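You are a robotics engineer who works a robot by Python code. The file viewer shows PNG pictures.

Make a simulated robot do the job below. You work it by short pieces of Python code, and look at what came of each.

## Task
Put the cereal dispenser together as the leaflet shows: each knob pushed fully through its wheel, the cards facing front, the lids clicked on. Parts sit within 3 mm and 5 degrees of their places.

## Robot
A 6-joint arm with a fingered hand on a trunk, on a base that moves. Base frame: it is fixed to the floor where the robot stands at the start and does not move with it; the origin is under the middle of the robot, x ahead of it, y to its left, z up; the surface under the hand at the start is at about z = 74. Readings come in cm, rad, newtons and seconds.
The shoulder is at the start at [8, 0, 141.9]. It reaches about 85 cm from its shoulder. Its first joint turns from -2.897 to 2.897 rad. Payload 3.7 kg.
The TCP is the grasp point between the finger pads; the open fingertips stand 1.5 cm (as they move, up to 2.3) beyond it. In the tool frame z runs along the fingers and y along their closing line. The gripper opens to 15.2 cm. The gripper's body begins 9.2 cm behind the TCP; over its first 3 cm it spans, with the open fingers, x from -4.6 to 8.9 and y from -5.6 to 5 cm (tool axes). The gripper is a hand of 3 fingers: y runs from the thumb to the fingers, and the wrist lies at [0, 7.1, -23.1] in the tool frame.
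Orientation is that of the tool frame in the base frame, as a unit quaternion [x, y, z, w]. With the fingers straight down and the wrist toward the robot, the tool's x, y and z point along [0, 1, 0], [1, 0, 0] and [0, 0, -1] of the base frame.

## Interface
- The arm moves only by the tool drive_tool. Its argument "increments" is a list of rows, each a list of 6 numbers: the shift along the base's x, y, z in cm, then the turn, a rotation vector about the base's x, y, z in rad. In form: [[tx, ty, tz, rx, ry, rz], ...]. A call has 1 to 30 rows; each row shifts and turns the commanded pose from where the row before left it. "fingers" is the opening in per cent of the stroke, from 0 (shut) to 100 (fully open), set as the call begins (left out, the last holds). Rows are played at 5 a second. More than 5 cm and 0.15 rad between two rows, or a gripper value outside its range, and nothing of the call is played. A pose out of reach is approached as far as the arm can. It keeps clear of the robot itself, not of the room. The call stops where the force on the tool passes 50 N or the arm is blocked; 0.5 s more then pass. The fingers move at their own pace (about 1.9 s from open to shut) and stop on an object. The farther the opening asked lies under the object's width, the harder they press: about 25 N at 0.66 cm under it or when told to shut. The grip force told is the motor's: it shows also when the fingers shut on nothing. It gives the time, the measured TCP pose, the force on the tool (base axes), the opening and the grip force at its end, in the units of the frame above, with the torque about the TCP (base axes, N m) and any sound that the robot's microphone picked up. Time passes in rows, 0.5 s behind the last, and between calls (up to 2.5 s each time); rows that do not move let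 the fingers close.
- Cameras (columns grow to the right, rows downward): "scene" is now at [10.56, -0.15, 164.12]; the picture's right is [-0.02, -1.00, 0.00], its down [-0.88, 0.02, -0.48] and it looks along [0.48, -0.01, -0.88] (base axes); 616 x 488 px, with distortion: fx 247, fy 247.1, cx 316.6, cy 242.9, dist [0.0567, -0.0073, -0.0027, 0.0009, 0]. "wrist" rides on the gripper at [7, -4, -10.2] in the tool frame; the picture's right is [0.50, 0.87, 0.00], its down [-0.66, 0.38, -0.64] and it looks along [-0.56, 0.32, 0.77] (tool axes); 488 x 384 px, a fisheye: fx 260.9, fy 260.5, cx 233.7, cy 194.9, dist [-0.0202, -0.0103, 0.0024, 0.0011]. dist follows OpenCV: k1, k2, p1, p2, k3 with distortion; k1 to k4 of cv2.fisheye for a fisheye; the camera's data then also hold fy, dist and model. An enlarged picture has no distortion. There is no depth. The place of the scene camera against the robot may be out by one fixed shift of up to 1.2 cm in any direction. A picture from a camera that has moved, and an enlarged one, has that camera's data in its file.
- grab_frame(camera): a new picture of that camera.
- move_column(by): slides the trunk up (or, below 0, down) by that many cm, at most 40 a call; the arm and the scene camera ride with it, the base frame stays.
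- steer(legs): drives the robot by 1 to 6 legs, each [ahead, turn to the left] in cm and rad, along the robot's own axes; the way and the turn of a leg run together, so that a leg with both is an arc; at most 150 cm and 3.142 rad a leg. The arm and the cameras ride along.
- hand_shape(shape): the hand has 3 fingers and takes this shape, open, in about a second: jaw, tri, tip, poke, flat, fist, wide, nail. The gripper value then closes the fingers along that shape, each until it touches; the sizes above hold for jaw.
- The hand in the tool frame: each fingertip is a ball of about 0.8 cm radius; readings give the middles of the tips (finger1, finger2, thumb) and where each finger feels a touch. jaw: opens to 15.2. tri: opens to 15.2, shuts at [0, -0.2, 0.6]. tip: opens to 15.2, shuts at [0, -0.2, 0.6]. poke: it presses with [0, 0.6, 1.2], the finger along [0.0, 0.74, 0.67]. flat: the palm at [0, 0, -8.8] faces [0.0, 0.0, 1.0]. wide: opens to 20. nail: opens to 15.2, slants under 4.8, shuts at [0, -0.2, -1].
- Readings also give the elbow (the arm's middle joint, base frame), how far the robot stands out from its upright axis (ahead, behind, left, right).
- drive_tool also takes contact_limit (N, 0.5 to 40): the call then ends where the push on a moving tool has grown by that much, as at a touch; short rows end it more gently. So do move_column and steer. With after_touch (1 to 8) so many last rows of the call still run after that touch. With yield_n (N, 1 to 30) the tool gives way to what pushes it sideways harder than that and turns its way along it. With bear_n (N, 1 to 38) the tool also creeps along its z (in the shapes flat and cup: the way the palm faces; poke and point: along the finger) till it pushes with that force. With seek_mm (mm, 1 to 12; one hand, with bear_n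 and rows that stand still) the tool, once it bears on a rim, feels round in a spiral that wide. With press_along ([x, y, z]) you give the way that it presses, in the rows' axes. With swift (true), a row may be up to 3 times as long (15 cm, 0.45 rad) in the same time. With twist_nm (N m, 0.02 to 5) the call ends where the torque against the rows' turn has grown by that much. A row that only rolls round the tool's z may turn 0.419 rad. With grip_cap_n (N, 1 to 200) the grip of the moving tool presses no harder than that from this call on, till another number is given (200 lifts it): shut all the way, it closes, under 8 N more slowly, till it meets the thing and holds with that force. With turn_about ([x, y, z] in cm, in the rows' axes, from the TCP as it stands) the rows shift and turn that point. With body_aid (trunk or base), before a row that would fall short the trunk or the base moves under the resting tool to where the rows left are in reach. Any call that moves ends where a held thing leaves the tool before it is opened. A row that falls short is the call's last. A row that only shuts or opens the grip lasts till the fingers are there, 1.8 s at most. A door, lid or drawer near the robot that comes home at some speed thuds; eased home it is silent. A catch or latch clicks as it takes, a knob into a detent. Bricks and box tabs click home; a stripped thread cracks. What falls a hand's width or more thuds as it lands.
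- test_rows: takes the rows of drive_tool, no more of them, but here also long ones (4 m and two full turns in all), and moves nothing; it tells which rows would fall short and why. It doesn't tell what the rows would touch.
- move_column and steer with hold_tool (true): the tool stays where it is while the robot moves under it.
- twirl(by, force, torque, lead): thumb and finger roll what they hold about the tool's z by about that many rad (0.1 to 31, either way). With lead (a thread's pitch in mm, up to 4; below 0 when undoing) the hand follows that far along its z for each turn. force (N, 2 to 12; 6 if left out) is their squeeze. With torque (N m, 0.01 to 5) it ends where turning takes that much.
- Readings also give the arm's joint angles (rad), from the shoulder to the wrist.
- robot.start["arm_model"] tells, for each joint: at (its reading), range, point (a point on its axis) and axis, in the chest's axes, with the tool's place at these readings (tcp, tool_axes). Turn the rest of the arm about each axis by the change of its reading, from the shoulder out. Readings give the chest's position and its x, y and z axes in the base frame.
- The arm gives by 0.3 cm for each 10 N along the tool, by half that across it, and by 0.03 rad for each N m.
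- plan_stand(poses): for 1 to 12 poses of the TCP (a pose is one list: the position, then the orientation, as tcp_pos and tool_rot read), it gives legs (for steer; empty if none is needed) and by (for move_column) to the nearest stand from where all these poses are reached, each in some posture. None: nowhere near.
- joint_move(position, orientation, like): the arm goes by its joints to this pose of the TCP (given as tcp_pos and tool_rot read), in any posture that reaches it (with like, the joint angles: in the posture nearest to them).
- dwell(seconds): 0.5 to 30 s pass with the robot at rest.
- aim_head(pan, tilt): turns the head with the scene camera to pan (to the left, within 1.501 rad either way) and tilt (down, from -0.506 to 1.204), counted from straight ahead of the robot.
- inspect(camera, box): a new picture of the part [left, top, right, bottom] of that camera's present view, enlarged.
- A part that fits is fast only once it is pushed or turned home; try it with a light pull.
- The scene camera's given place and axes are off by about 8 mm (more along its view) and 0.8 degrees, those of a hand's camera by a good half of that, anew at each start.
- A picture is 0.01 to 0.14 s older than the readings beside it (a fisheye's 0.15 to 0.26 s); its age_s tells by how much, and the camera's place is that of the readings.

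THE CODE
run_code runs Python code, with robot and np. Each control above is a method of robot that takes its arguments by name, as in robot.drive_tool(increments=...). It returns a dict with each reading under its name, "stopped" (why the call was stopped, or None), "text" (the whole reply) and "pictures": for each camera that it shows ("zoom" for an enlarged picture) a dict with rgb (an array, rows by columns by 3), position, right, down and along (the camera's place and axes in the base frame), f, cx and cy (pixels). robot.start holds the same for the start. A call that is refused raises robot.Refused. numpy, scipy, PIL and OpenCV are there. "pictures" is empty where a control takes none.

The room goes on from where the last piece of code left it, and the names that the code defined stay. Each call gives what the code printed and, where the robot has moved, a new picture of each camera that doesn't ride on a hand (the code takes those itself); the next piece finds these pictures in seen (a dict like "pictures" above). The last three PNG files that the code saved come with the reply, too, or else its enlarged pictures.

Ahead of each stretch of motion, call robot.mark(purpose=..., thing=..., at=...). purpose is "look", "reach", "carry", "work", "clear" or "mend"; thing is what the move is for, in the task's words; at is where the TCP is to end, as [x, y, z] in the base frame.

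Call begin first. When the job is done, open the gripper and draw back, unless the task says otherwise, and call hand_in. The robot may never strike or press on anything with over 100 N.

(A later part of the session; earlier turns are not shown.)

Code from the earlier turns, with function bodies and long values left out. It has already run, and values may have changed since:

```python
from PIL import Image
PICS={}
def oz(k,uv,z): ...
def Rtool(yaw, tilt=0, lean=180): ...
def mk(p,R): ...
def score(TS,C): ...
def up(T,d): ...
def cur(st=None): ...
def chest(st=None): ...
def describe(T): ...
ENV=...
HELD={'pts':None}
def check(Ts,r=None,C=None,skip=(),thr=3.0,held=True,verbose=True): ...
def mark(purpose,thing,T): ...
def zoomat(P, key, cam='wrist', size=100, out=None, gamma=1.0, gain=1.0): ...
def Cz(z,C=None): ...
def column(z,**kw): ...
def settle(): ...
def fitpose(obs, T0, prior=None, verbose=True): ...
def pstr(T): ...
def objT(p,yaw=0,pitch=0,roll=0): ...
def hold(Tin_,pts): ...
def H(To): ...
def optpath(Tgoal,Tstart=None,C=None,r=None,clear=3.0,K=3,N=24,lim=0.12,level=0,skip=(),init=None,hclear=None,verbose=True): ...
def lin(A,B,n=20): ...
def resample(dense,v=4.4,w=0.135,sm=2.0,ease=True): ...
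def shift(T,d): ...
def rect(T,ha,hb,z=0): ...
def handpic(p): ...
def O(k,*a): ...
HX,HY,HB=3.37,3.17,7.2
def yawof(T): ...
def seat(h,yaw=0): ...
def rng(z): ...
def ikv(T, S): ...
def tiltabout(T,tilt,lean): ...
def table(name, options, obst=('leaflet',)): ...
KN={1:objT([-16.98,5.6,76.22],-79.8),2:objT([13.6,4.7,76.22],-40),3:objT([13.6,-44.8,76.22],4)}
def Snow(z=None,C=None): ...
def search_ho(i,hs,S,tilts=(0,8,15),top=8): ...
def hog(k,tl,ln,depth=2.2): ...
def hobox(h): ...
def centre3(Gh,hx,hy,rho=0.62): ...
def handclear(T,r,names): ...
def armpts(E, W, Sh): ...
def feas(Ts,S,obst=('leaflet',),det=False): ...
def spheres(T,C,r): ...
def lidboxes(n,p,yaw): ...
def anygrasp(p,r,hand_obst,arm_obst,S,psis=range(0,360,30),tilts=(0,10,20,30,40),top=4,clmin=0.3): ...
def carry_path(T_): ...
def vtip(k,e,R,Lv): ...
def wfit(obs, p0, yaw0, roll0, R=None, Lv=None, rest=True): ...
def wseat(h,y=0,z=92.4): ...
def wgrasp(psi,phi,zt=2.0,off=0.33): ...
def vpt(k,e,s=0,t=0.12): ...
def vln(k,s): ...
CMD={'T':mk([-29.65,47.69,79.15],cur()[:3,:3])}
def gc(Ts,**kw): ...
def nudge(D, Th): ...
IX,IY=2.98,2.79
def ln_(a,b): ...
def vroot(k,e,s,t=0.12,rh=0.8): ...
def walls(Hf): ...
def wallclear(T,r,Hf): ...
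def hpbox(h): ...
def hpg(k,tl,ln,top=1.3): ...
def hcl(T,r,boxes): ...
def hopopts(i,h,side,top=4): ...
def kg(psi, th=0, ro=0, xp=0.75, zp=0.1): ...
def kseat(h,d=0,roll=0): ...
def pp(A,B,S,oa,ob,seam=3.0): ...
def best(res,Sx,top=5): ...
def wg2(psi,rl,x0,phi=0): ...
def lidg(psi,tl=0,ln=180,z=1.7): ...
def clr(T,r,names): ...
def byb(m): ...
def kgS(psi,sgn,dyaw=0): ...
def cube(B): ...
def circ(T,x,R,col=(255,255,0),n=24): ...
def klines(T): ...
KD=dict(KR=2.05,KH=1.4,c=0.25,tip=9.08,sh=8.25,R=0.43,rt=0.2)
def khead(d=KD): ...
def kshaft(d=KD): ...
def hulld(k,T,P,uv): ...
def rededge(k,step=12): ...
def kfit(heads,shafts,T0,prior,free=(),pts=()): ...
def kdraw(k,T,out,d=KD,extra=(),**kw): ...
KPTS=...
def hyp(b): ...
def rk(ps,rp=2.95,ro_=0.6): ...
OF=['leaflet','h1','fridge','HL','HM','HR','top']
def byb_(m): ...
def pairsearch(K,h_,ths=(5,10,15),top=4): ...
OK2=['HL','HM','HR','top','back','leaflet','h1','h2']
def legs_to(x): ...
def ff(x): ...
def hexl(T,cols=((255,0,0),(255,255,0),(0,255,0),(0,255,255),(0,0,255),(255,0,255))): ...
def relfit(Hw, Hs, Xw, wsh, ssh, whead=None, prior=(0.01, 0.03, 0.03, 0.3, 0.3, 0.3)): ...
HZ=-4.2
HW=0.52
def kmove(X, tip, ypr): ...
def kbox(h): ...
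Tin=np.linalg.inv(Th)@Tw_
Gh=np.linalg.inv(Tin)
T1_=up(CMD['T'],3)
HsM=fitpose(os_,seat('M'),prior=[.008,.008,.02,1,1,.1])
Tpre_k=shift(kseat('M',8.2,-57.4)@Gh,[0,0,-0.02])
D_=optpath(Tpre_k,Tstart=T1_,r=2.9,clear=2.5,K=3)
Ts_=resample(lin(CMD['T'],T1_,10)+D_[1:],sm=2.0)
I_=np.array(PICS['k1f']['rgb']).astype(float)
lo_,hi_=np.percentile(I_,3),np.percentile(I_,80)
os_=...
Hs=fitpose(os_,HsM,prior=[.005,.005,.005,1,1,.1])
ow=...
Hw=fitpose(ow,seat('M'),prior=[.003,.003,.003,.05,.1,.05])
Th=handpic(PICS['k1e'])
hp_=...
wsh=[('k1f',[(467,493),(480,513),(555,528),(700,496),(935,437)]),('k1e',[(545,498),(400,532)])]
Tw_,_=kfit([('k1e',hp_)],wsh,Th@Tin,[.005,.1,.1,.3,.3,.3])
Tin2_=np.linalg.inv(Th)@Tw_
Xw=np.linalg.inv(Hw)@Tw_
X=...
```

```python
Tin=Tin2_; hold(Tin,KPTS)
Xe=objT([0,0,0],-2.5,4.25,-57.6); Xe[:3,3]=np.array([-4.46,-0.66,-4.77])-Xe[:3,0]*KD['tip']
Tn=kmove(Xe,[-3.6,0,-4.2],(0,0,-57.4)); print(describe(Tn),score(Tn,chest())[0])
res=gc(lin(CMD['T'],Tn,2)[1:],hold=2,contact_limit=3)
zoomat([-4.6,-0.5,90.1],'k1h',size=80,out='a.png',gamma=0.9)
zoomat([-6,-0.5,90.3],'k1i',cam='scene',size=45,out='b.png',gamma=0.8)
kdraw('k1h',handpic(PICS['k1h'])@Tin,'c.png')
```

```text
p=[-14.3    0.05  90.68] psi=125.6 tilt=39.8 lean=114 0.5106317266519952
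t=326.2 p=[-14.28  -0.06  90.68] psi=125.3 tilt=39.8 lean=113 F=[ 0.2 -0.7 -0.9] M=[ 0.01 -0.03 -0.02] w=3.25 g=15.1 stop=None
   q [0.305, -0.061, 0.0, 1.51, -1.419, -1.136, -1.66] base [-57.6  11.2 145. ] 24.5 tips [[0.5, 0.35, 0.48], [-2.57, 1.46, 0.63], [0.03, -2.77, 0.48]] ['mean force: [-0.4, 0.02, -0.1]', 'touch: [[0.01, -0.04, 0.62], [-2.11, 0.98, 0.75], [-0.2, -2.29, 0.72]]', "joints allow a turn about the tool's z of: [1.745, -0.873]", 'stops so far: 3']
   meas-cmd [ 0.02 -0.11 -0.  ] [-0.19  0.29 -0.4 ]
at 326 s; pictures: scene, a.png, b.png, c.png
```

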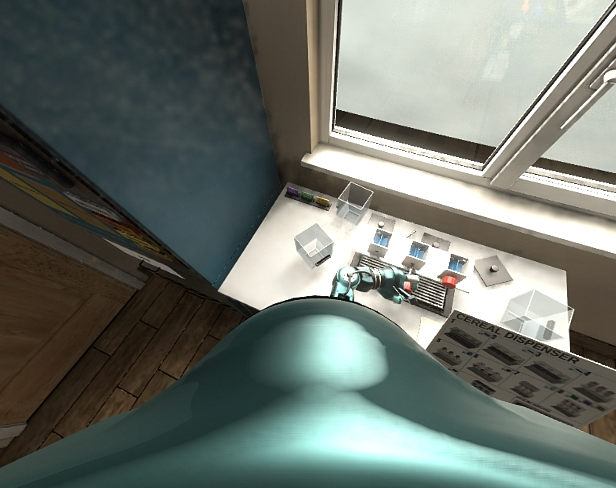

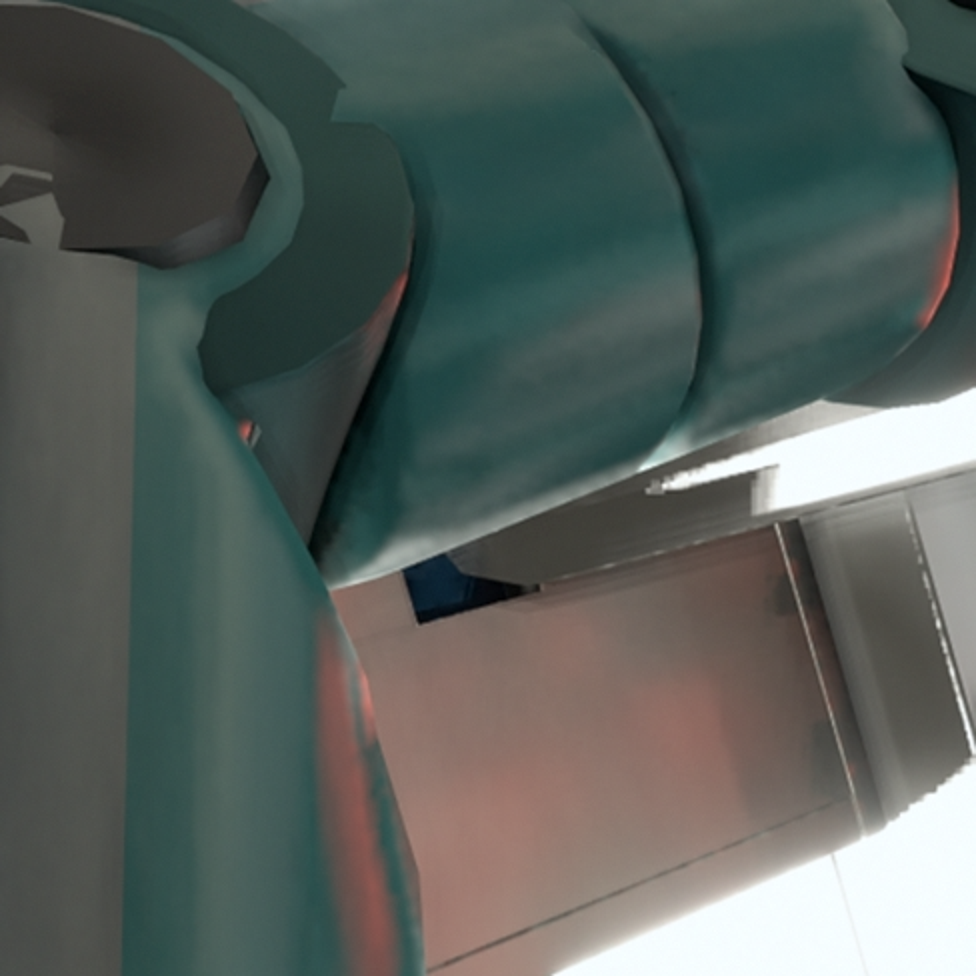

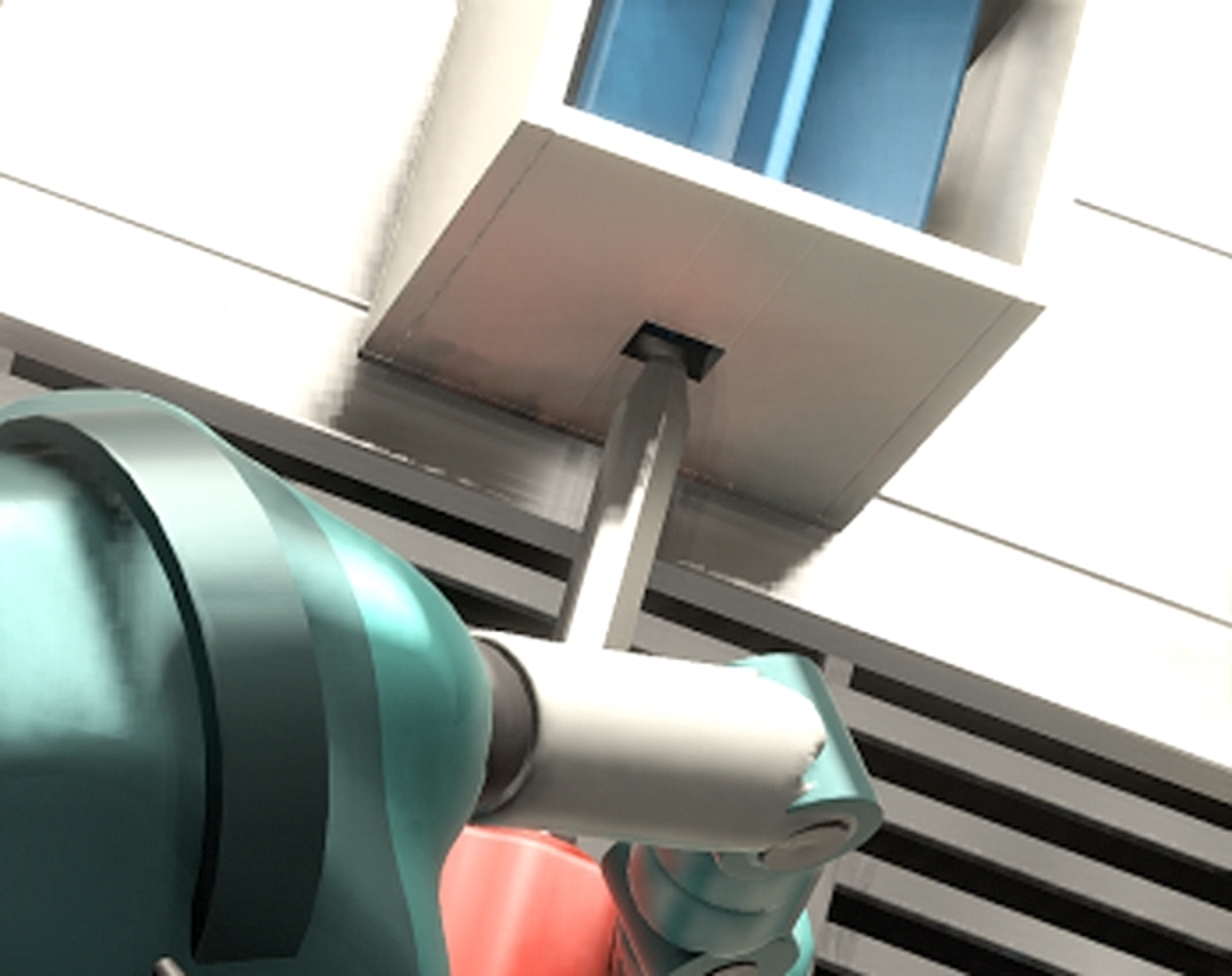

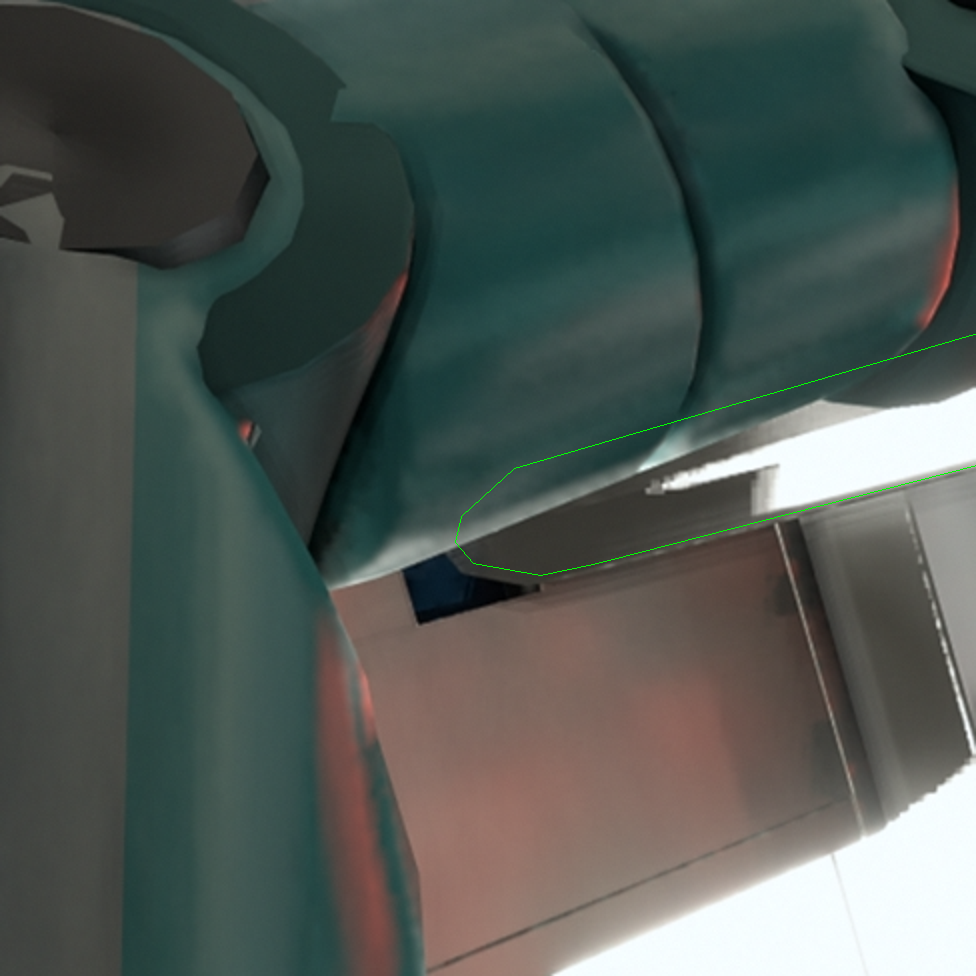

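```python
os_=O('k1i',((523,121),[-HX,HY,0]),((1045,308),[-HX,-HY,0]),((358,353),[-HX,HY,-HB]),((838,530),[-HX,-HY,-HB]),((643,319),[-HX,HW,HZ+HW]),((725,350),[-HX,-HW,HZ+HW]),((621,352),[-HX,HW,HZ-HW]),((701,383),[-HX,-HW,HZ-HW]))
Hs=fitpose(os_,HsM,prior=[.005,.005,.005,1,1,.1])
ow=O('k1h',((418,624),[-HX,HW,HZ+HW]),((541,591),[-HX,HW,HZ-HW]),((403,572),ln_([-HX,HW,HZ+HW],[-HX,-HW,HZ+HW])),((776,525),ln_([-HX,-HY,-HB],[-HX,HY,-HB])),((864,834),[-HX,HY,-HB]),((560,972),ln_([-HX,HY,0],[-HX,HY,-HB])))
Hw=fitpose(ow,seat('M'),prior=[.003,.003,.003,.05,.1,.05])
Th=handpic(PICS['k1h']); Xw=np.linalg.inv(Hw)@Th@Tin
X=relfit(Hw,Hs,Xw,[('k1h',[(447,554),(464,574),(531,587),(776,523),(970,470)])],[('k1i',[(556,632),(619,412),(650,364),(668,359),(685,370),(690,428),(630,648)])],prior=(.01,.008,.008,.1,.1,.1))
```

```text
fit p=[-0.33 -0.61 94.24] yaw=-0.32 pitch=-0.66 roll=-0.23 res [1.3, 0.6, 1.6, 1.7, 0.9, 1.0, 3.2, 2.6] sd deg [0.15 0.18 0.2 ] cm [0.06 0.02 0.09]
fit p=[-0.21 -0.34 94.35] yaw=-0.34 pitch=-0.55 roll=0.29 res [5.0, 5.7, 3.1, 8.2, 6.8, 7.1] sd deg [0.14 0.15 0.16] cm [0.04 0.02 0.03]
wrist only p=[-12.81   0.03  -3.98] yaw=-0.12 pitch=0.30 roll=-57.61 tip [-3.85  0.01 -4.02]
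both p=[-12.68   0.03  -3.94] yaw=0.06 pitch=0.32 roll=-57.57 tip [-3.72  0.04 -3.99]
res [array([-2.8,  0.8,  3.8,  1.6, -0.7])] [array([0.7, 0.6, 0.8, 0.7, 1.5, 2.3, 1.7])]
at 326 s; pictures: none, as the robot has not moved
```

```python
Xe=objT([0,0,0],0.0,0.0,-57.6); Xe[:3,3]=np.array([-3.68,0.04,-4.05])-Xe[:3,0]*KD['tip']
Tl_=[kmove(Xe,[x_,-0.004*(x_+3.5),-4.2],(0,0,-57.4)) for x_ in (-3.3,-2.8,-2.3,-1.7,-1.0,-0.2,0.6,1.4,2.1,2.7,3.2,3.55,3.8,3.95)]
print([round(score(T_,chest())[0],2) for T_ in Tl_],clr(Tl_[-1],rk(120),['HM','top','HL','KR']))
mark('work','knob for the middle wheel',Tl_[-1])
res=gc(Tl_,hold=2,contact_limit=4.5)
zoomat([-4.5,-0.5,90.3],'k1j',size=200,out='a.png',gamma=0.8)
zoomat([-2,-0.5,91],'k1k',cam='scene',size=70,out='b.png',gamma=0.9); kdraw('k1k',Hs@objT([-HX-1.87,0,HZ],0,0,-57),'b.png')
```

```text
[np.float64(0.53), np.float64(0.55), np.float64(0.58), np.float64(0.61), np.float64(0.64), np.float64(0.68), np.float64(0.72), np.float64(0.76), np.float64(0.79), np.float64(0.79), np.float64(0.76), np.float64(0.74), np.float64(0.72), np.float64(0.71)] {'HM': (0.14, 'fing2', 2), 'top': (0.92, 'fing1', 0), 'HL': (1.19, 'fing1', 5)}
t=330.3 p=[-6.91 -0.   90.6 ] psi=125.3 tilt=39.8 lean=113 F=[-0.6 -0.3  0.6] M=[-0.05  0.02 -0.02] w=3.22 g=15.0 stop=stopped in row 15: the force on the tool changed by as much as was asked; the commanded pose now lies on the row's line, as far along as the tool got
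   q [0.332, 0.169, 0.0, 1.227, -1.447, -1.103, -1.606] base [-57.6  11.2 145. ] 24.5 tips [[0.5, 0.35, 0.48], [-2.46, 1.45, 0.5], [0.03, -2.77, 0.48]] ['touch: [[0.14, 0.02, 0.7], [-2.13, 0.92, 0.56], [-0.23, -2.29, 0.74]]', "joints allow a turn about the tool's z of: [5.061, -0.873]", 'stops so far: 3', "stopped in row 15: the force on the tool changed by as much as was asked; the commanded pose now lies on the row's line, as far along as the tool got"]
   meas-cmd [-0.24  0.02  0.07] [-0.39  0.29 -0.4 ]
at 330 s; pictures: scene, a.png, b.png
```

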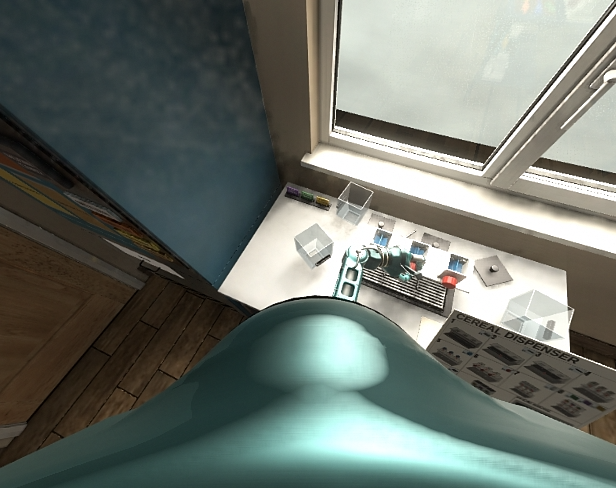

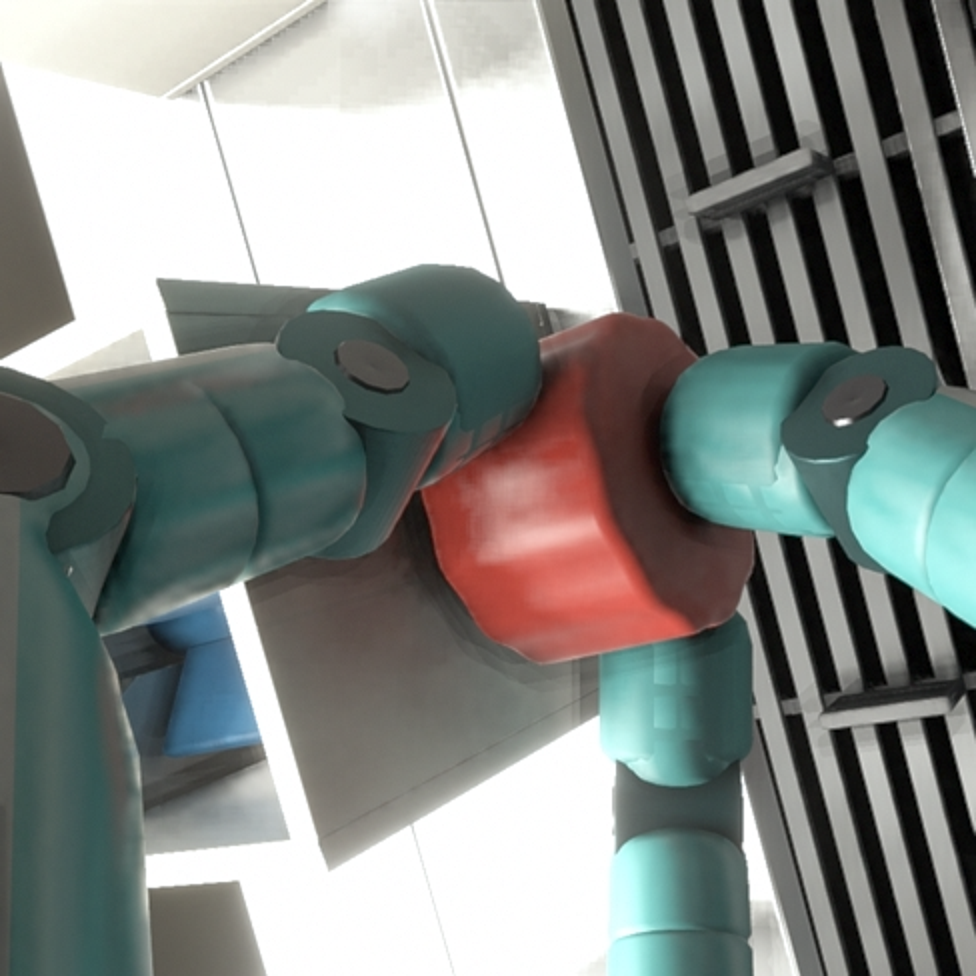

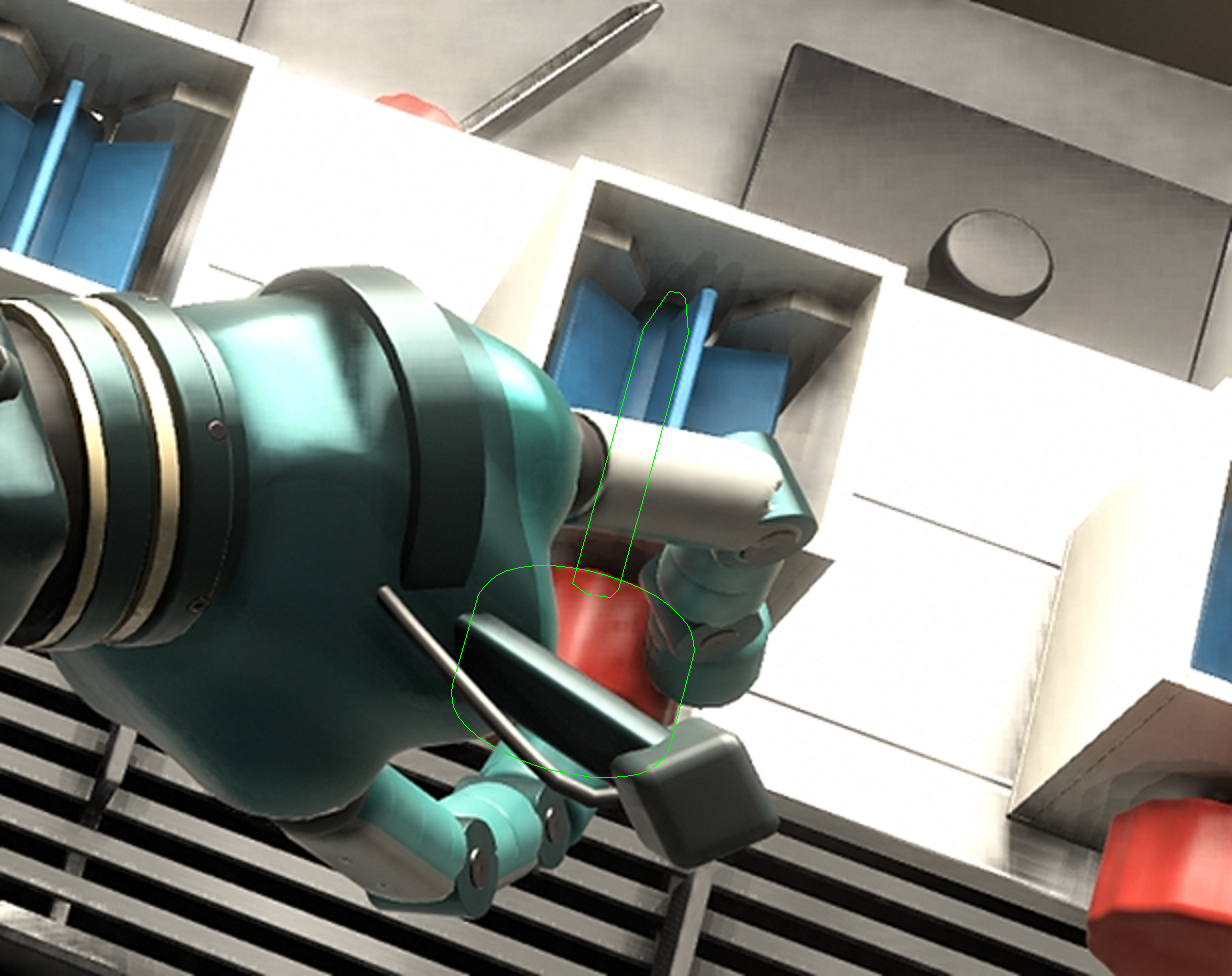

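```python
HELD['pts']=None; ENV['KM']=kbox('M')
T0_=cur(); print(clr(T0_,(1.0,2.9,2.9),['HM','HL','top']),clr(T0_,(2.4,4.3,4.3),['HM','HL','top']),clr(shift(T0_,[-0.3,0,0]),(2.4,4.3,4.3),['HM','HL','top']))
print(pstr(KN[2]))
Cc=chest()
for h_ in (24.5,10,0,-10):
  S_=np.array([[Cc[0,3],Cc[1,3],h_,z] for z in np.arange(110,135,1.)])
  for ps_ in (160,165,183,187,192):
    o=[]
    for tl_,zt_ in ((0,1.0),(3,1.0),(3,0.6)):
        R_=Rtool(ps_,tl_,180); T_=mk(KN[2][:3,3]+[0,0,zt_]-0.6*R_[:,2],R_)
        m_,c_,q_=feas([T_],S_,OK2,det=True); mm_=np.minimum(m_,c_/15); j=mm_.argmax()
        o.append((tl_,zt_,round(float(m_[j]),2),round(float(c_[j]),1),float(S_[j,3]),round(float(q_[j,6]),2),round(float(handclear(T_,3.4,['top','back','l1','l2'])),2)))
    print(h_,ps_,o)
```

```text
{'HM': (0.4, 'fing2', 2), 'HL': (1.31, 'fing1', 5), 'top': (1.03, 'fing1', 0)} {'HM': (0.01, 'fing2', 1), 'HL': (0.97, 'fing1', 5), 'top': (0.37, 'fing1', 0)} {'HM': (0.31, 'fing2', 2), 'HL': (1.17, 'fing1', 5), 'top': (0.38, 'fing1', 0)}
p=[13.11  3.28 76.23] yaw=-32.65 pitch=0.00 roll=0.00
24.5 160 [(0, 1.0, 0.1, 1.8, 117.0, -2.9, -0.2), (3, 1.0, 0.11, 1.9, 120.0, -2.89, -0.44), (3, 0.6, 0.1, 1.7, 120.0, -2.88, -0.44)]
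24.5 165 [(0, 1.0, -0.0, 3.0, 120.0, -3.0, 0.16), (3, 1.0, 0.01, 2.5, 123.0, -3.0, -0.08), (3, 0.6, 0.0, 2.1, 123.0, -2.98, -0.08)]
24.5 183 [(0, 1.0, 0.12, 1.6, 116.0, 2.84, 0.97), (3, 1.0, 0.13, 1.6, 119.0, 2.81, 0.38), (3, 0.6, 0.09, 1.4, 120.0, 2.79, 0.24)]
24.5 187 [(0, 1.0, 0.1, 1.6, 116.0, 2.74, 0.8), (3, 1.0, 0.12, 1.6, 119.0, 2.71, 0.4), (3, 0.6, 0.11, 1.3, 119.0, 2.7, 0.26)]
24.5 192 [(0, 1.0, 0.1, 1.2, 115.0, 2.64, 0.39), (3, 1.0, 0.1, 1.6, 119.0, 2.58, 0.15), (3, 0.6, 0.09, 1.4, 119.0, 2.58, 0.15)]
10 160 [(0, 1.0, 0.12, 2.0, 119.0, -2.86, -0.2), (3, 1.0, 0.12, 2.2, 122.0, -2.84, -0.44), (3, 0.6, 0.11, 2.0, 122.0, -2.83, -0.44)]
10 165 [(0, 1.0, 0.03, 3.0, 122.0, -2.96, 0.16), (3, 1.0, 0.05, 2.5, 124.0, -2.95, -0.08), (3, 0.6, 0.04, 2.1, 124.0, -2.95, -0.08)]
10 183 [(0, 1.0, 0.12, 1.9, 119.0, 2.86, 0.97), (3, 1.0, 0.12, 1.8, 122.0, 2.83, 0.38), (3, 0.6, 0.11, 1.5, 122.0, 2.83, 0.24)]
10 187 [(0, 1.0, 0.11, 1.9, 119.0, 2.77, 0.8), (3, 1.0, 0.11, 1.8, 122.0, 2.73, 0.4), (3, 0.6, 0.1, 1.5, 122.0, 2.72, 0.26)]
10 192 [(0, 1.0, 0.12, 1.6, 118.0, 2.66, 0.39), (3, 1.0, 0.13, 1.7, 121.0, 2.62, 0.15), (3, 0.6, 0.11, 1.4, 121.0, 2.61, 0.15)]
0 160 [(0, 1.0, 0.15, 1.8, 119.0, -2.84, -0.2), (3, 1.0, 0.15, 2.1, 122.0, -2.81, -0.44), (3, 0.6, 0.14, 1.9, 122.0, -2.81, -0.44)]
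0 165 [(0, 1.0, 0.06, 2.8, 122.0, -2.93, 0.16), (3, 1.0, 0.08, 2.5, 124.0, -2.92, -0.08), (3, 0.6, 0.07, 2.0, 123.0, -2.93, -0.08)]
0 183 [(0, 1.0, 0.11, 2.0, 120.0, 2.89, 0.97), (3, 1.0, 0.12, 1.9, 123.0, 2.86, 0.38), (3, 0.6, 0.1, 1.5, 123.0, 2.85, 0.24)]
0 187 [(0, 1.0, 0.11, 2.0, 120.0, 2.79, 0.8), (3, 1.0, 0.14, 1.7, 122.0, 2.77, 0.4), (3, 0.6, 0.13, 1.4, 122.0, 2.76, 0.26)]
0 192 [(0, 1.0, 0.12, 1.7, 119.0, 2.68, 0.39), (3, 1.0, 0.13, 1.8, 122.0, 2.64, 0.15), (3, 0.6, 0.11, 1.5, 122.0, 2.63, 0.15)]
-10 160 [(0, 1.0, 0.15, 1.9, 119.0, -2.81, -0.2), (3, 1.0, 0.15, 2.2, 122.0, -2.78, -0.44), (3, 0.6, 0.14, 2.0, 122.0, -2.77, -0.44)]
-10 165 [(0, 1.0, 0.09, 2.7, 121.0, -2.91, 0.16), (3, 1.0, 0.1, 2.3, 123.0, -2.9, -0.08), (3, 0.6, 0.11, 2.0, 123.0, -2.89, -0.08)]
-10 183 [(0, 1.0, 0.09, 2.2, 121.0, 2.91, 0.97), (3, 1.0, 0.11, 1.9, 123.0, 2.89, 0.38), (3, 0.6, 0.11, 1.5, 123.0, 2.89, 0.24)]
-10 187 [(0, 1.0, 0.12, 1.9, 120.0, 2.82, 0.8), (3, 1.0, 0.11, 1.9, 123.0, 2.79, 0.4), (3, 0.6, 0.1, 1.5, 123.0, 2.78, 0.26)]
-10 192 [(0, 1.0, 0.13, 1.6, 119.0, 2.72, 0.39), (3, 1.0, 0.13, 1.8, 122.0, 2.67, 0.15), (3, 0.6, 0.12, 1.4, 122.0, 2.67, 0.15)]
at 330 s; pictures: none, as the robot has not moved
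```

```python
Gs2=mk([0,0.15,0.85+0.6],Rtool(183-yawof(KN[2]))); Tf=KN[2]@Gs2; print(describe(Tf))
SZ_=Snow(np.arange(110,149,1.)); m_,c_,q_=feas([Tf],SZ_,OK2,det=True)
for z,m,c in zip(SZ_[:,3],m_,c_):
    if m>0.02 and c>0.5: print(z,round(m,2),round(c,2),end=' | ')
print(); check([Tf],C=Cz(116),r=3.3,thr=3)
out=[]; SZ_=Snow(np.arange(130,149,2.))
for a_ in (-23,-20,-17):
  for b_ in (4,10,16):
    for y_ in (-60,-40,-20,0,20,40):
        K_=objT([a_,b_,76.16],y_)
        if (K_@[9,0,0,1])[0]>-12.8: continue
        m0,q0=feas([K_@Gs2],SZ_,OF)
        for ps_ in (240,120):
          for ro_ in (-15,0,15):
            G_=kg(ps_,12,ro_,0.3,0.2); m1,q1=feas([K_@G_],SZ_,OF)
            for rr_ in (0,-60):
                Tl_=[kseat('L',d_,-3+rr_)@G_ for d_ in (8,0)]
                if min(handclear(T_,rk(ps_),['top','KM','HM']) for T_ in Tl_)<0.7: continue
                m2,q2=feas(Tl_,SZ_,OF); m=np.minimum(np.minimum(m0,m1),m2); j=m.argmax()
                rot=abs(2.84-q0[j,6])+abs(q0[j,6]-q1[j,6])+abs(q1[j,6]-q2[j,6])
                if m[j]>0.15: out.append((round(float(rot),2),round(float(m[j]),2),a_,b_,y_,ps_,ro_,rr_,float(SZ_[j,3]),q0[j,6].round(2),q1[j,6].round(2),q2[j,6].round(2)))
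for o in sorted(out)[:12]: print(o)
```

```text
p=[13.19  3.41 77.68] psi=-177.0 tilt=0.0 lean=-180
113.0 0.14 0.54 | 114.0 0.15 0.85 | 115.0 0.13 1.19 | 116.0 0.11 1.56 | 117.0 0.08 1.93 | 118.0 0.05 2.12 | 119.0 0.02 2.29 | 
n=1 min margin 0.11 at 0 q=[ 0.628  1.045  0.     0.614  0.194 -0.986  2.838] maxjump 0.00 end q=[ 0.628  1.045  0.     0.614  0.194 -0.986  2.838] clear: {'table': (2.2, 'fing0', 0), 'top': (0.99, 'body', 0), 'back': (1.24, 'fing1', 0), 'k2': (0.21, 'fing0', 0), 'l1': (1.83, 'fing1', 0), 'HM': (1.47, 'wrist', 0), 'HL': (2.36, 'forearm', 0), 'k2s': (0.36, 'fing2', 0)}
(0.97, 0.4, -20, 4, -40, 240, -15, 0, 146.0, np.float64(2.6), np.float64(2.36), np.float64(1.87))
(1.0, 0.29, -23, 10, -20, 240, -15, 0, 148.0, np.float64(2.19), np.float64(1.93), np.float64(1.84))
(1.0, 0.3, -23, 16, -20, 240, -15, 0, 148.0, np.float64(2.6), np.float64(2.5), np.float64(1.84))
(1.0, 0.38, -23, 4, -40, 240, -15, 0, 148.0, np.float64(2.46), np.float64(2.28), np.float64(1.84))
(1.29, 0.23, -23, 16, -20, 240, 0, 0, 148.0, np.float64(2.6), np.float64(1.63), np.float64(1.7))
(1.3, 0.44, -20, 4, -40, 240, 0, 0, 148.0, np.float64(2.54), np.float64(1.62), np.float64(1.7))
(1.39, 0.26, -23, 16, 0, 240, -15, 0, 148.0, np.float64(2.0), np.float64(1.65), np.float64(1.84))
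(1.46, 0.36, -23, 4, -40, 240, 0, 0, 148.0, np.float64(2.46), np.float64(1.54), np.float64(1.7))
(1.63, 0.37, -23, 4, -20, 240, -15, 0, 148.0, np.float64(1.92), np.float64(1.52), np.float64(1.84))
(1.85, 0.32, -23, 10, -20, 240, 0, 0, 148.0, np.float64(2.19), np.float64(1.35), np.float64(1.7))
(2.07, 0.45, -20, 4, -40, 240, 15, 0, 148.0, np.float64(2.54), np.float64(1.17), np.float64(1.58))
(2.1, 0.31, -23, 10, 0, 240, -15, 0, 148.0, np.float64(1.76), np.float64(1.29), np.float64(1.84))
at 330 s; pictures: none, as the robot has not moved
```

```python
T0_=CMD['T']; T1_=shift(T0_,[-0.35,0,0]); T2_=shift(T1_,-3.8*T0_[:3,2]+[-0.8,0,0])
Thov=up(Tf,chest()[2,3]-116.2)
D_=optpath(Thov,Tstart=T2_,r=3.6,clear=4,K=4); Ts_=resample(lin(T1_,T2_,10)+D_[1:],sm=2.0); check(Ts_,r=3.6,thr=5)
for T_ in Ts_[::2]: print(describe(T_))
zs=np.linspace(145,116.2,30); check([up(Tf,z-116.2) for z in zs],C=[Cz(z) for z in zs],r=3.6,thr=4)
```

```text
n=44 min margin 0.10 at 43 q=[ 0.628  1.046  0.     0.605  0.195 -0.977  2.836] maxjump 0.14 end q=[ 0.628  1.046  0.     0.605  0.195 -0.977  2.836] clear: {'top': (2.85, 'fing1', 0), 'HM': (1.93, 'fing2', 0), 'HL': (1.75, 'fing1', 0), 'KM': (1.37, 'fing2', 0)}
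p=[-8.36  1.39 92.43] psi=125.2 tilt=39.8 lean=113
p=[-9.85  2.49 94.8 ] psi=116.2 tilt=36.9 lean=122
p=[-10.24   2.84  96.08] psi=104.9 tilt=35.7 lean=134
p=[-9.99  3.13 97.14] psi=93.2 tilt=37.0 lean=145
p=[-9.19  3.25 98.06] psi=80.8 tilt=40.4 lean=152
p=[-7.98  3.14 98.91] psi=67.5 tilt=45.0 lean=156
p=[-6.54  2.79 99.72] psi=53.3 tilt=50.0 lean=157
p=[ -4.98   2.29 100.51] psi=38.1 tilt=54.9 lean=155
p=[ -3.43   1.84 101.3 ] psi=22.1 tilt=59.1 lean=151
p=[ -1.97   1.52 102.04] psi=5.3 tilt=62.4 lean=146
p=[ -0.64   1.37 102.64] psi=-12.2 tilt=64.4 lean=140
p=[  0.54   1.41 103.06] psi=-30.1 tilt=64.7 lean=133
p=[  1.6    1.62 103.31] psi=-47.9 tilt=63.4 lean=126
p=[  2.62   1.95 103.45] psi=-65.2 tilt=60.2 lean=118
p=[  3.67   2.28 103.56] psi=-81.8 tilt=55.6 lean=111
p=[  4.82   2.49 103.76] psi=-97.4 tilt=49.6 lean=104
p=[  6.06   2.64 104.08] psi=-112.2 tilt=42.6 lean=98
p=[  7.36   2.76 104.53] psi=-126.1 tilt=34.8 lean=91
p=[  8.72   2.88 105.09] psi=-139.3 tilt=26.5 lean=85
p=[ 10.15   3.01 105.69] psi=-152.1 tilt=17.8 lean=80
p=[ 11.65   3.18 106.21] psi=-164.6 tilt=8.9 lean=74
p=[ 12.96   3.36 106.45] psi=-175.1 tilt=1.3 lean=69
n=30 min margin 0.10 at 2 q=[ 0.628  1.046  0.     0.605  0.195 -0.977  2.836] maxjump 0.00 end q=[ 0.628  1.046  0.     0.605  0.195 -0.977  2.836] clear: {'top': (0.99, 'body', 29), 'back': (1.21, 'fing1', 29), 'k2': (0.51, 'fing0', 28), 'k2s': (0.53, 'fing2', 29), 'HM': (1.47, 'wrist', 29), 'l1': (1.69, 'fing1', 29), 'table': (2.2, 'fing0', 29), 'base': (3.09, 'fing1', 29), 'HL': (2.43, 'forearm', 29), 'l2': (3.98, 'fing0', 29)}
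at 330 s; pictures: none, as the robot has not moved
```

```python
Ts_=resample(lin(T1_,T2_,10)+D_[1:],sm=2.0,w=0.143)
mark('clear','knob for the middle wheel',T2_)
res=gc([T0_,shift(T0_,[-0.15,0,0]),T1_],r=3.5)
tp=np.hypot(*np.array(res['fingertips'])[:,:2].T); print(tp)
assert tp[0]>2.0 and tp[1:].min()>3.3
mark('reach','knob for the left wheel',Tf)
res=gc(Ts_)
assert not res['stopped']
z0_=chest()[2,3]; res=column(122); CMD['T']=up(CMD['T'],122-z0_); settle()
zoomat((KN[2]@[2.5,0,0,1])[:3],'k2a',size=200,out='a.png'); kdraw('k2a',KN[2],'a.png',tips=True,extra=rect(objT([1.3,-0.42,87.11]),6.25,20.02))
zoomat([-3,0,91],'k2s',cam='scene',size=130,out='b.png')
```

```text
t=332.0 p=[-7.25 -0.05 90.54] psi=125.3 tilt=39.8 lean=113 F=[-0.3 -0.3  0.1] M=[-0.03  0.01  0.02] w=5.58 g=0.0 stop=None
   q [0.333, 0.161, 0.0, 1.236, -1.447, -1.101, -1.606] base [-57.6  11.2 145. ] 24.5 tips [[3.04, 1.78, 0.61], [-3.08, 1.78, 0.59], [0.04, -3.58, 0.67]] ["joints allow a turn about the tool's z of: [5.061, -0.873]", 'stops so far: 3']
   meas-cmd [ 0.01 -0.04 -0.06] [0. 0. 0.]
[3.523 3.557 3.58 ]
t=338.6 p=[  5.21   2.6  103.75] psi=-101.1 tilt=48.3 lean=103 F=[-0.1 -1.  -0.5] M=[-0.02  0.   -0.04] w=5.55 g=0.0 stop=None
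   q [0.426, 0.667, 0.0, 1.173, -0.12, -1.545, 1.635] base [-57.6  11.2 145. ] 24.5 tips [[3.04, 1.78, 0.61], [-3.08, 1.78, 0.59], [0.04, -3.58, 0.67]] ["joints allow a turn about the tool's z of: [1.222, -1.047]", 'stops so far: 3']
t=341.3 p=[ 13.36   3.34 106.42] psi=-177.2 tilt=0.4 lean=36 F=[ 0.  -0.1 -0.5] M=[ 0.01 -0.02 -0.02] w=5.55 g=0.1 stop=None
   q [0.627, 1.058, 0.0, 0.581, 0.19, -0.967, 2.838] base [-57.6  11.2 145. ] 24.5 tips [[3.04, 1.78, 0.61], [-3.08, 1.78, 0.59], [0.04, -3.58, 0.67]] ["joints allow a turn about the tool's z of: [0.0, -0.349]", 'stops so far: 3']
   meas-cmd [ 0.16 -0.07 -0.05] [-0.22  0.29 -0.18]
t=344.5 p=[13.26  3.37 83.38] psi=-177.0 tilt=0.4 lean=73 F=[-0.5  0.8 -0.1] M=[-0.01 -0.   -0.01] w=5.55 g=0.0 stop=None
   q [0.627, 1.061, 0.0, 0.574, 0.19, -0.963, 2.834] base [-57.6  11.2 122.1] 24.5 tips [[3.04, 1.78, 0.61], [-3.08, 1.78, 0.59], [0.04, -3.58, 0.67]] ['stops so far: 3']
at 345 s; pictures: scene, a.png, b.png
```

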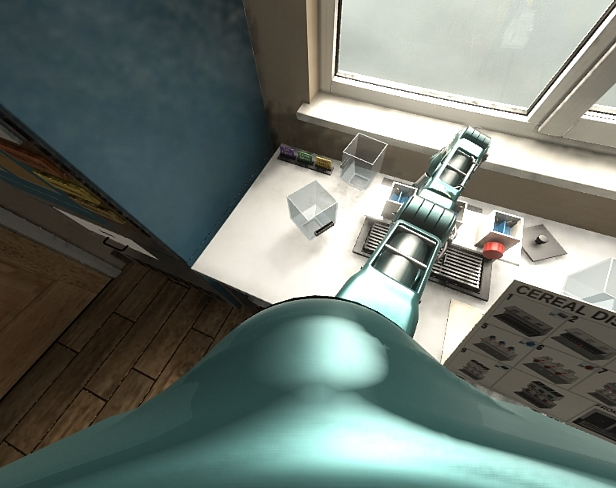

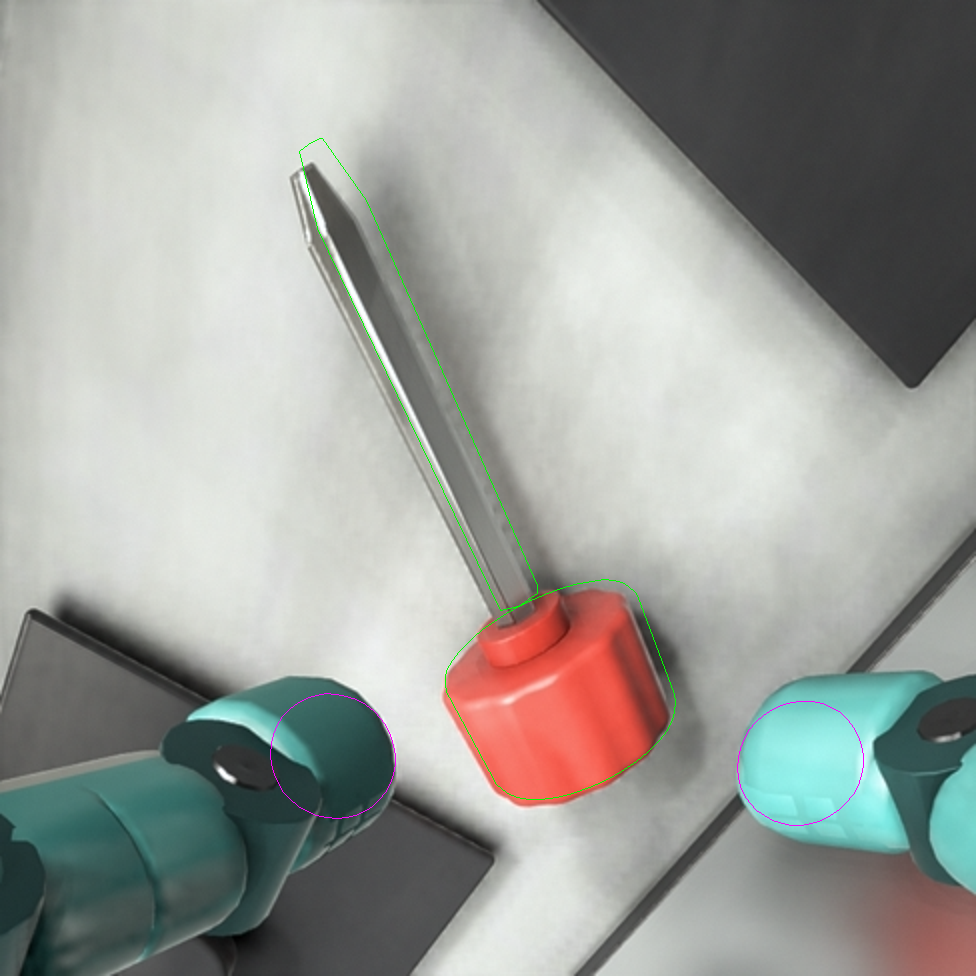

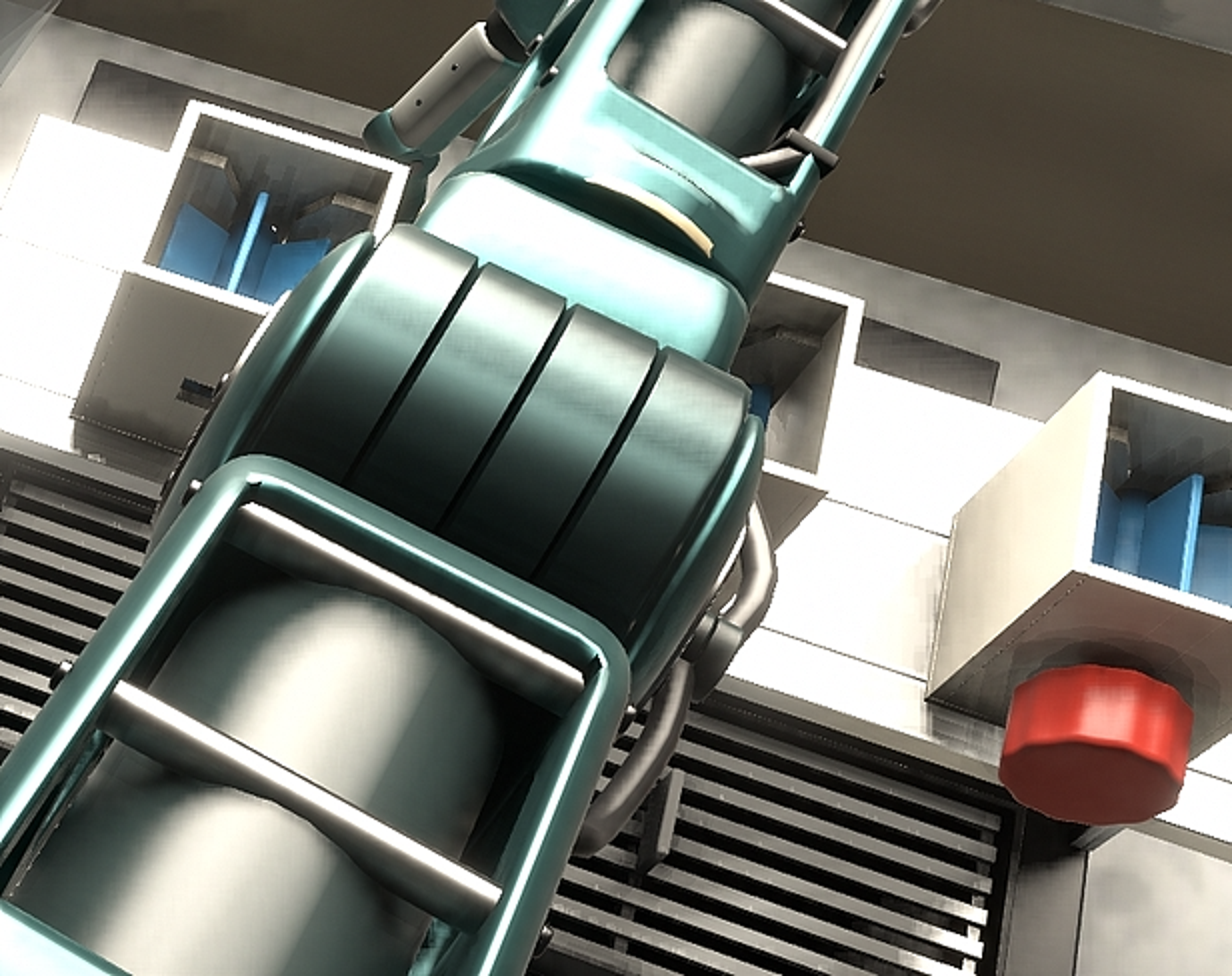

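```python
sp_=[(313,163),(291,178),(309,249),(400,432),(494,618),(357,222),(445,402),(536,602)]
Tw_,_=kfit([('k2a',rededge('k2a',8))],[('k2a',sp_)],KN[2],[.01,.01,.05,1,1,.05])
Th=handpic(PICS['k2a']); KN[2]=objT(Tw_[:3,3],yawof(Tw_))
Gs2=mk([0.05,0.15,0.8+0.6],Rtool(183-yawof(KN[2]))); Tf=KN[2]@Gs2; dz_=Th[2,3]-Tf[2,3]; print(describe(Tf),describe(Th),dz_)
print(clr(Tf,3.55,['top','back','HM','HL','l1']),[oz('k2a',uv,74.1) for uv in [(976,527),(578,975)]])
Tn=nudge(up(Tf,dz_),Th); Tn[:3,:3]=CMD['T'][:3,:3]; print((Tn-CMD['T'])[:3,3])
assert np.linalg.norm((Tn-CMD['T'])[:3,3])<0.6 and 5<dz_<6.5
mark('reach','knob for the left wheel',Tf)
if np.linalg.norm((Tn-CMD['T'])[:3,3])>0.15: gc([Tn])
z0_=chest()[2,3]; res=column(z0_-dz_); CMD['T']=up(CMD['T'],-dz_)
zoomat((KN[2]@[1,0,0,1])[:3],'k2b',size=200,out='a.png'); kdraw('k2b',KN[2],'a.png',tips=True)
```

```text
knob p=[13.11  3.51 76.19] yaw=-32.21 pitch=-0.37 roll=0.02 {} sd [0.6 0.5 0.1] [0.02 0.01 0.04] head res [1.6] shaft [array([-1.1, -0.7,  0.1, -0.2, -1.8, -0.6,  3.9,  5.8])]
p=[13.23  3.61 77.59] psi=-177.0 tilt=0.0 lean=-180 p=[13.29  3.23 83.45] psi=-177.0 tilt=0.6 lean=52 5.868276923597307
{'top': (0.99, 'body', 6), 'back': (1.25, 'fing1', 5), 'HM': (1.41, 'wrist', 0)} [array([ 7.414, -3.379, 74.1  ]), array([ 7.377, 10.848, 74.1  ])]
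[-0.065  0.379  0.   ]
t=345.5 p=[13.21  3.92 83.4 ] psi=-177.0 tilt=0.3 lean=55 F=[-0.4  0.2 -0.4] M=[ 0.    0.02 -0.02] w=5.55 g=0.1 stop=None
   q [0.62, 1.047, 0.0, 0.6, 0.183, -0.977, 2.845] base [-57.6  11.3 122.1] 24.5 tips [[3.04, 1.78, 0.61], [-3.08, 1.78, 0.59], [0.04, -3.58, 0.67]] ["joints allow a turn about the tool's z of: [0.0, -0.349]", 'stops so far: 3']
   meas-cmd [ 0.08  0.14 -0.08] [-0.28  0.2  -0.02]
t=346.8 p=[13.22  3.81 77.65] psi=-177.0 tilt=0.4 lean=73 F=[ 0.5  0.6 -0.4] M=[ 0.01 -0.02 -0.02] w=5.55 g=0.1 stop=None
   q [0.62, 1.051, 0.0, 0.599, 0.183, -0.977, 2.845] base [-57.6  11.3 116.2] 24.5 tips [[3.04, 1.78, 0.61], [-3.08, 1.78, 0.59], [0.04, -3.58, 0.67]] ['stops so far: 3']
at 347 s; pictures: scene, a.png
```

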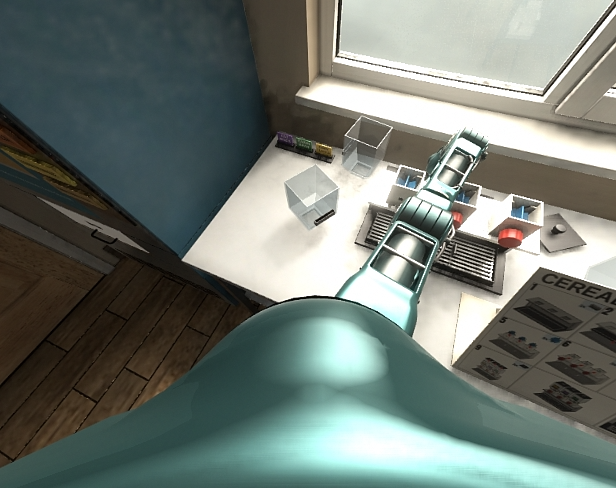

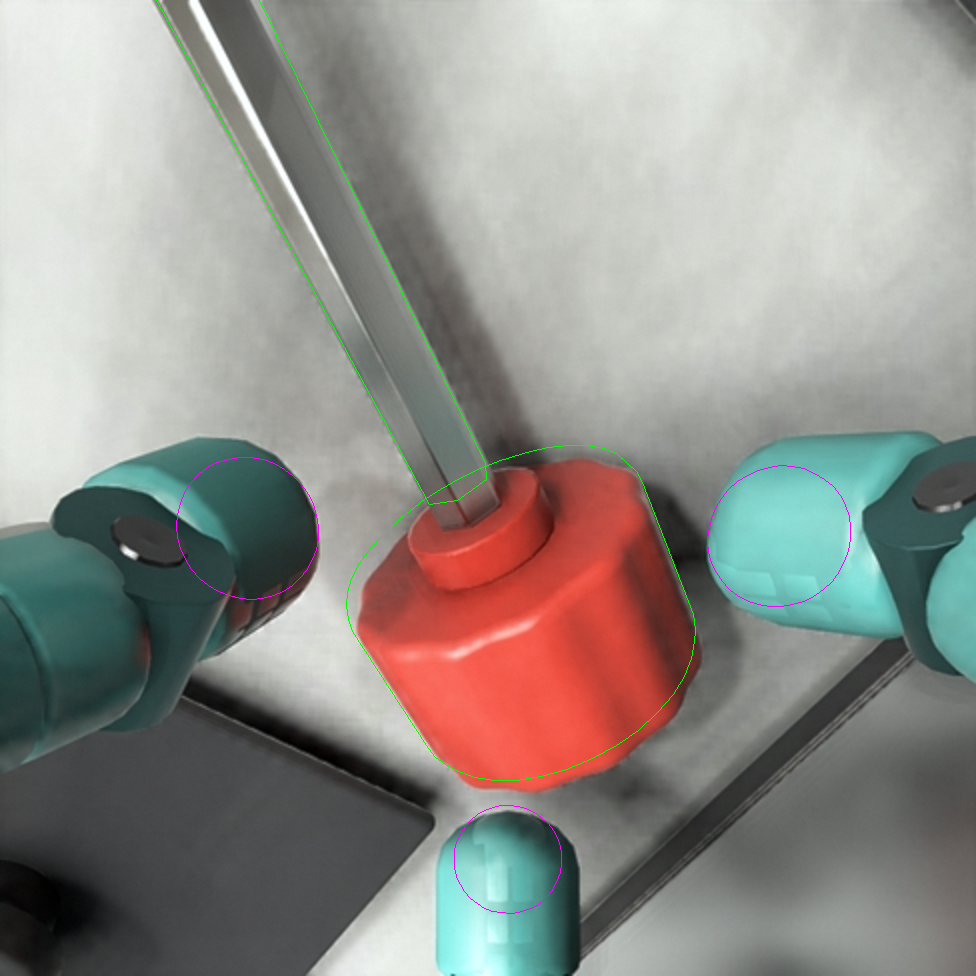

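```python
mark('work','knob for the left wheel',CMD['T'])
res=gc([CMD['T']]*7,fingers=0,grip_cap_n=12)
zoomat((KN[2]@[2.5,0,0,1])[:3],'k2c',size=270,out='a.png'); kdraw('k2c',KN[2],'a.png',tips=True)
```

```text
t=349.6 p=[13.29  3.79 77.47] psi=-177.0 tilt=0.4 lean=73 F=[ 0.1 -0.2 -0.3] M=[ 0.   -0.01 -0.04] w=3.15 g=11.6 stop=None
   q [0.62, 1.049, 0.0, 0.599, 0.183, -0.976, 2.845] base [-57.6  11.3 116.2] 24.5 tips [[1.88, 1.11, 0.41], [-1.79, 1.08, 0.5], [-0.03, -2.3, 0.47]] ['mean force: [-0.14, -0.02, 0.35]', 'touch: [[1.45, 0.88, 0.85], [-1.59, 0.58, 0.65], [-0.18, -1.8, 0.61]]', "joints allow a turn about the tool's z of: [0.0, -0.349]", 'stops so far: 3']
   meas-cmd [ 0.16  0.01 -0.14] [-0.35  0.1  -0.02]
at 350 s; pictures: scene, a.png
```

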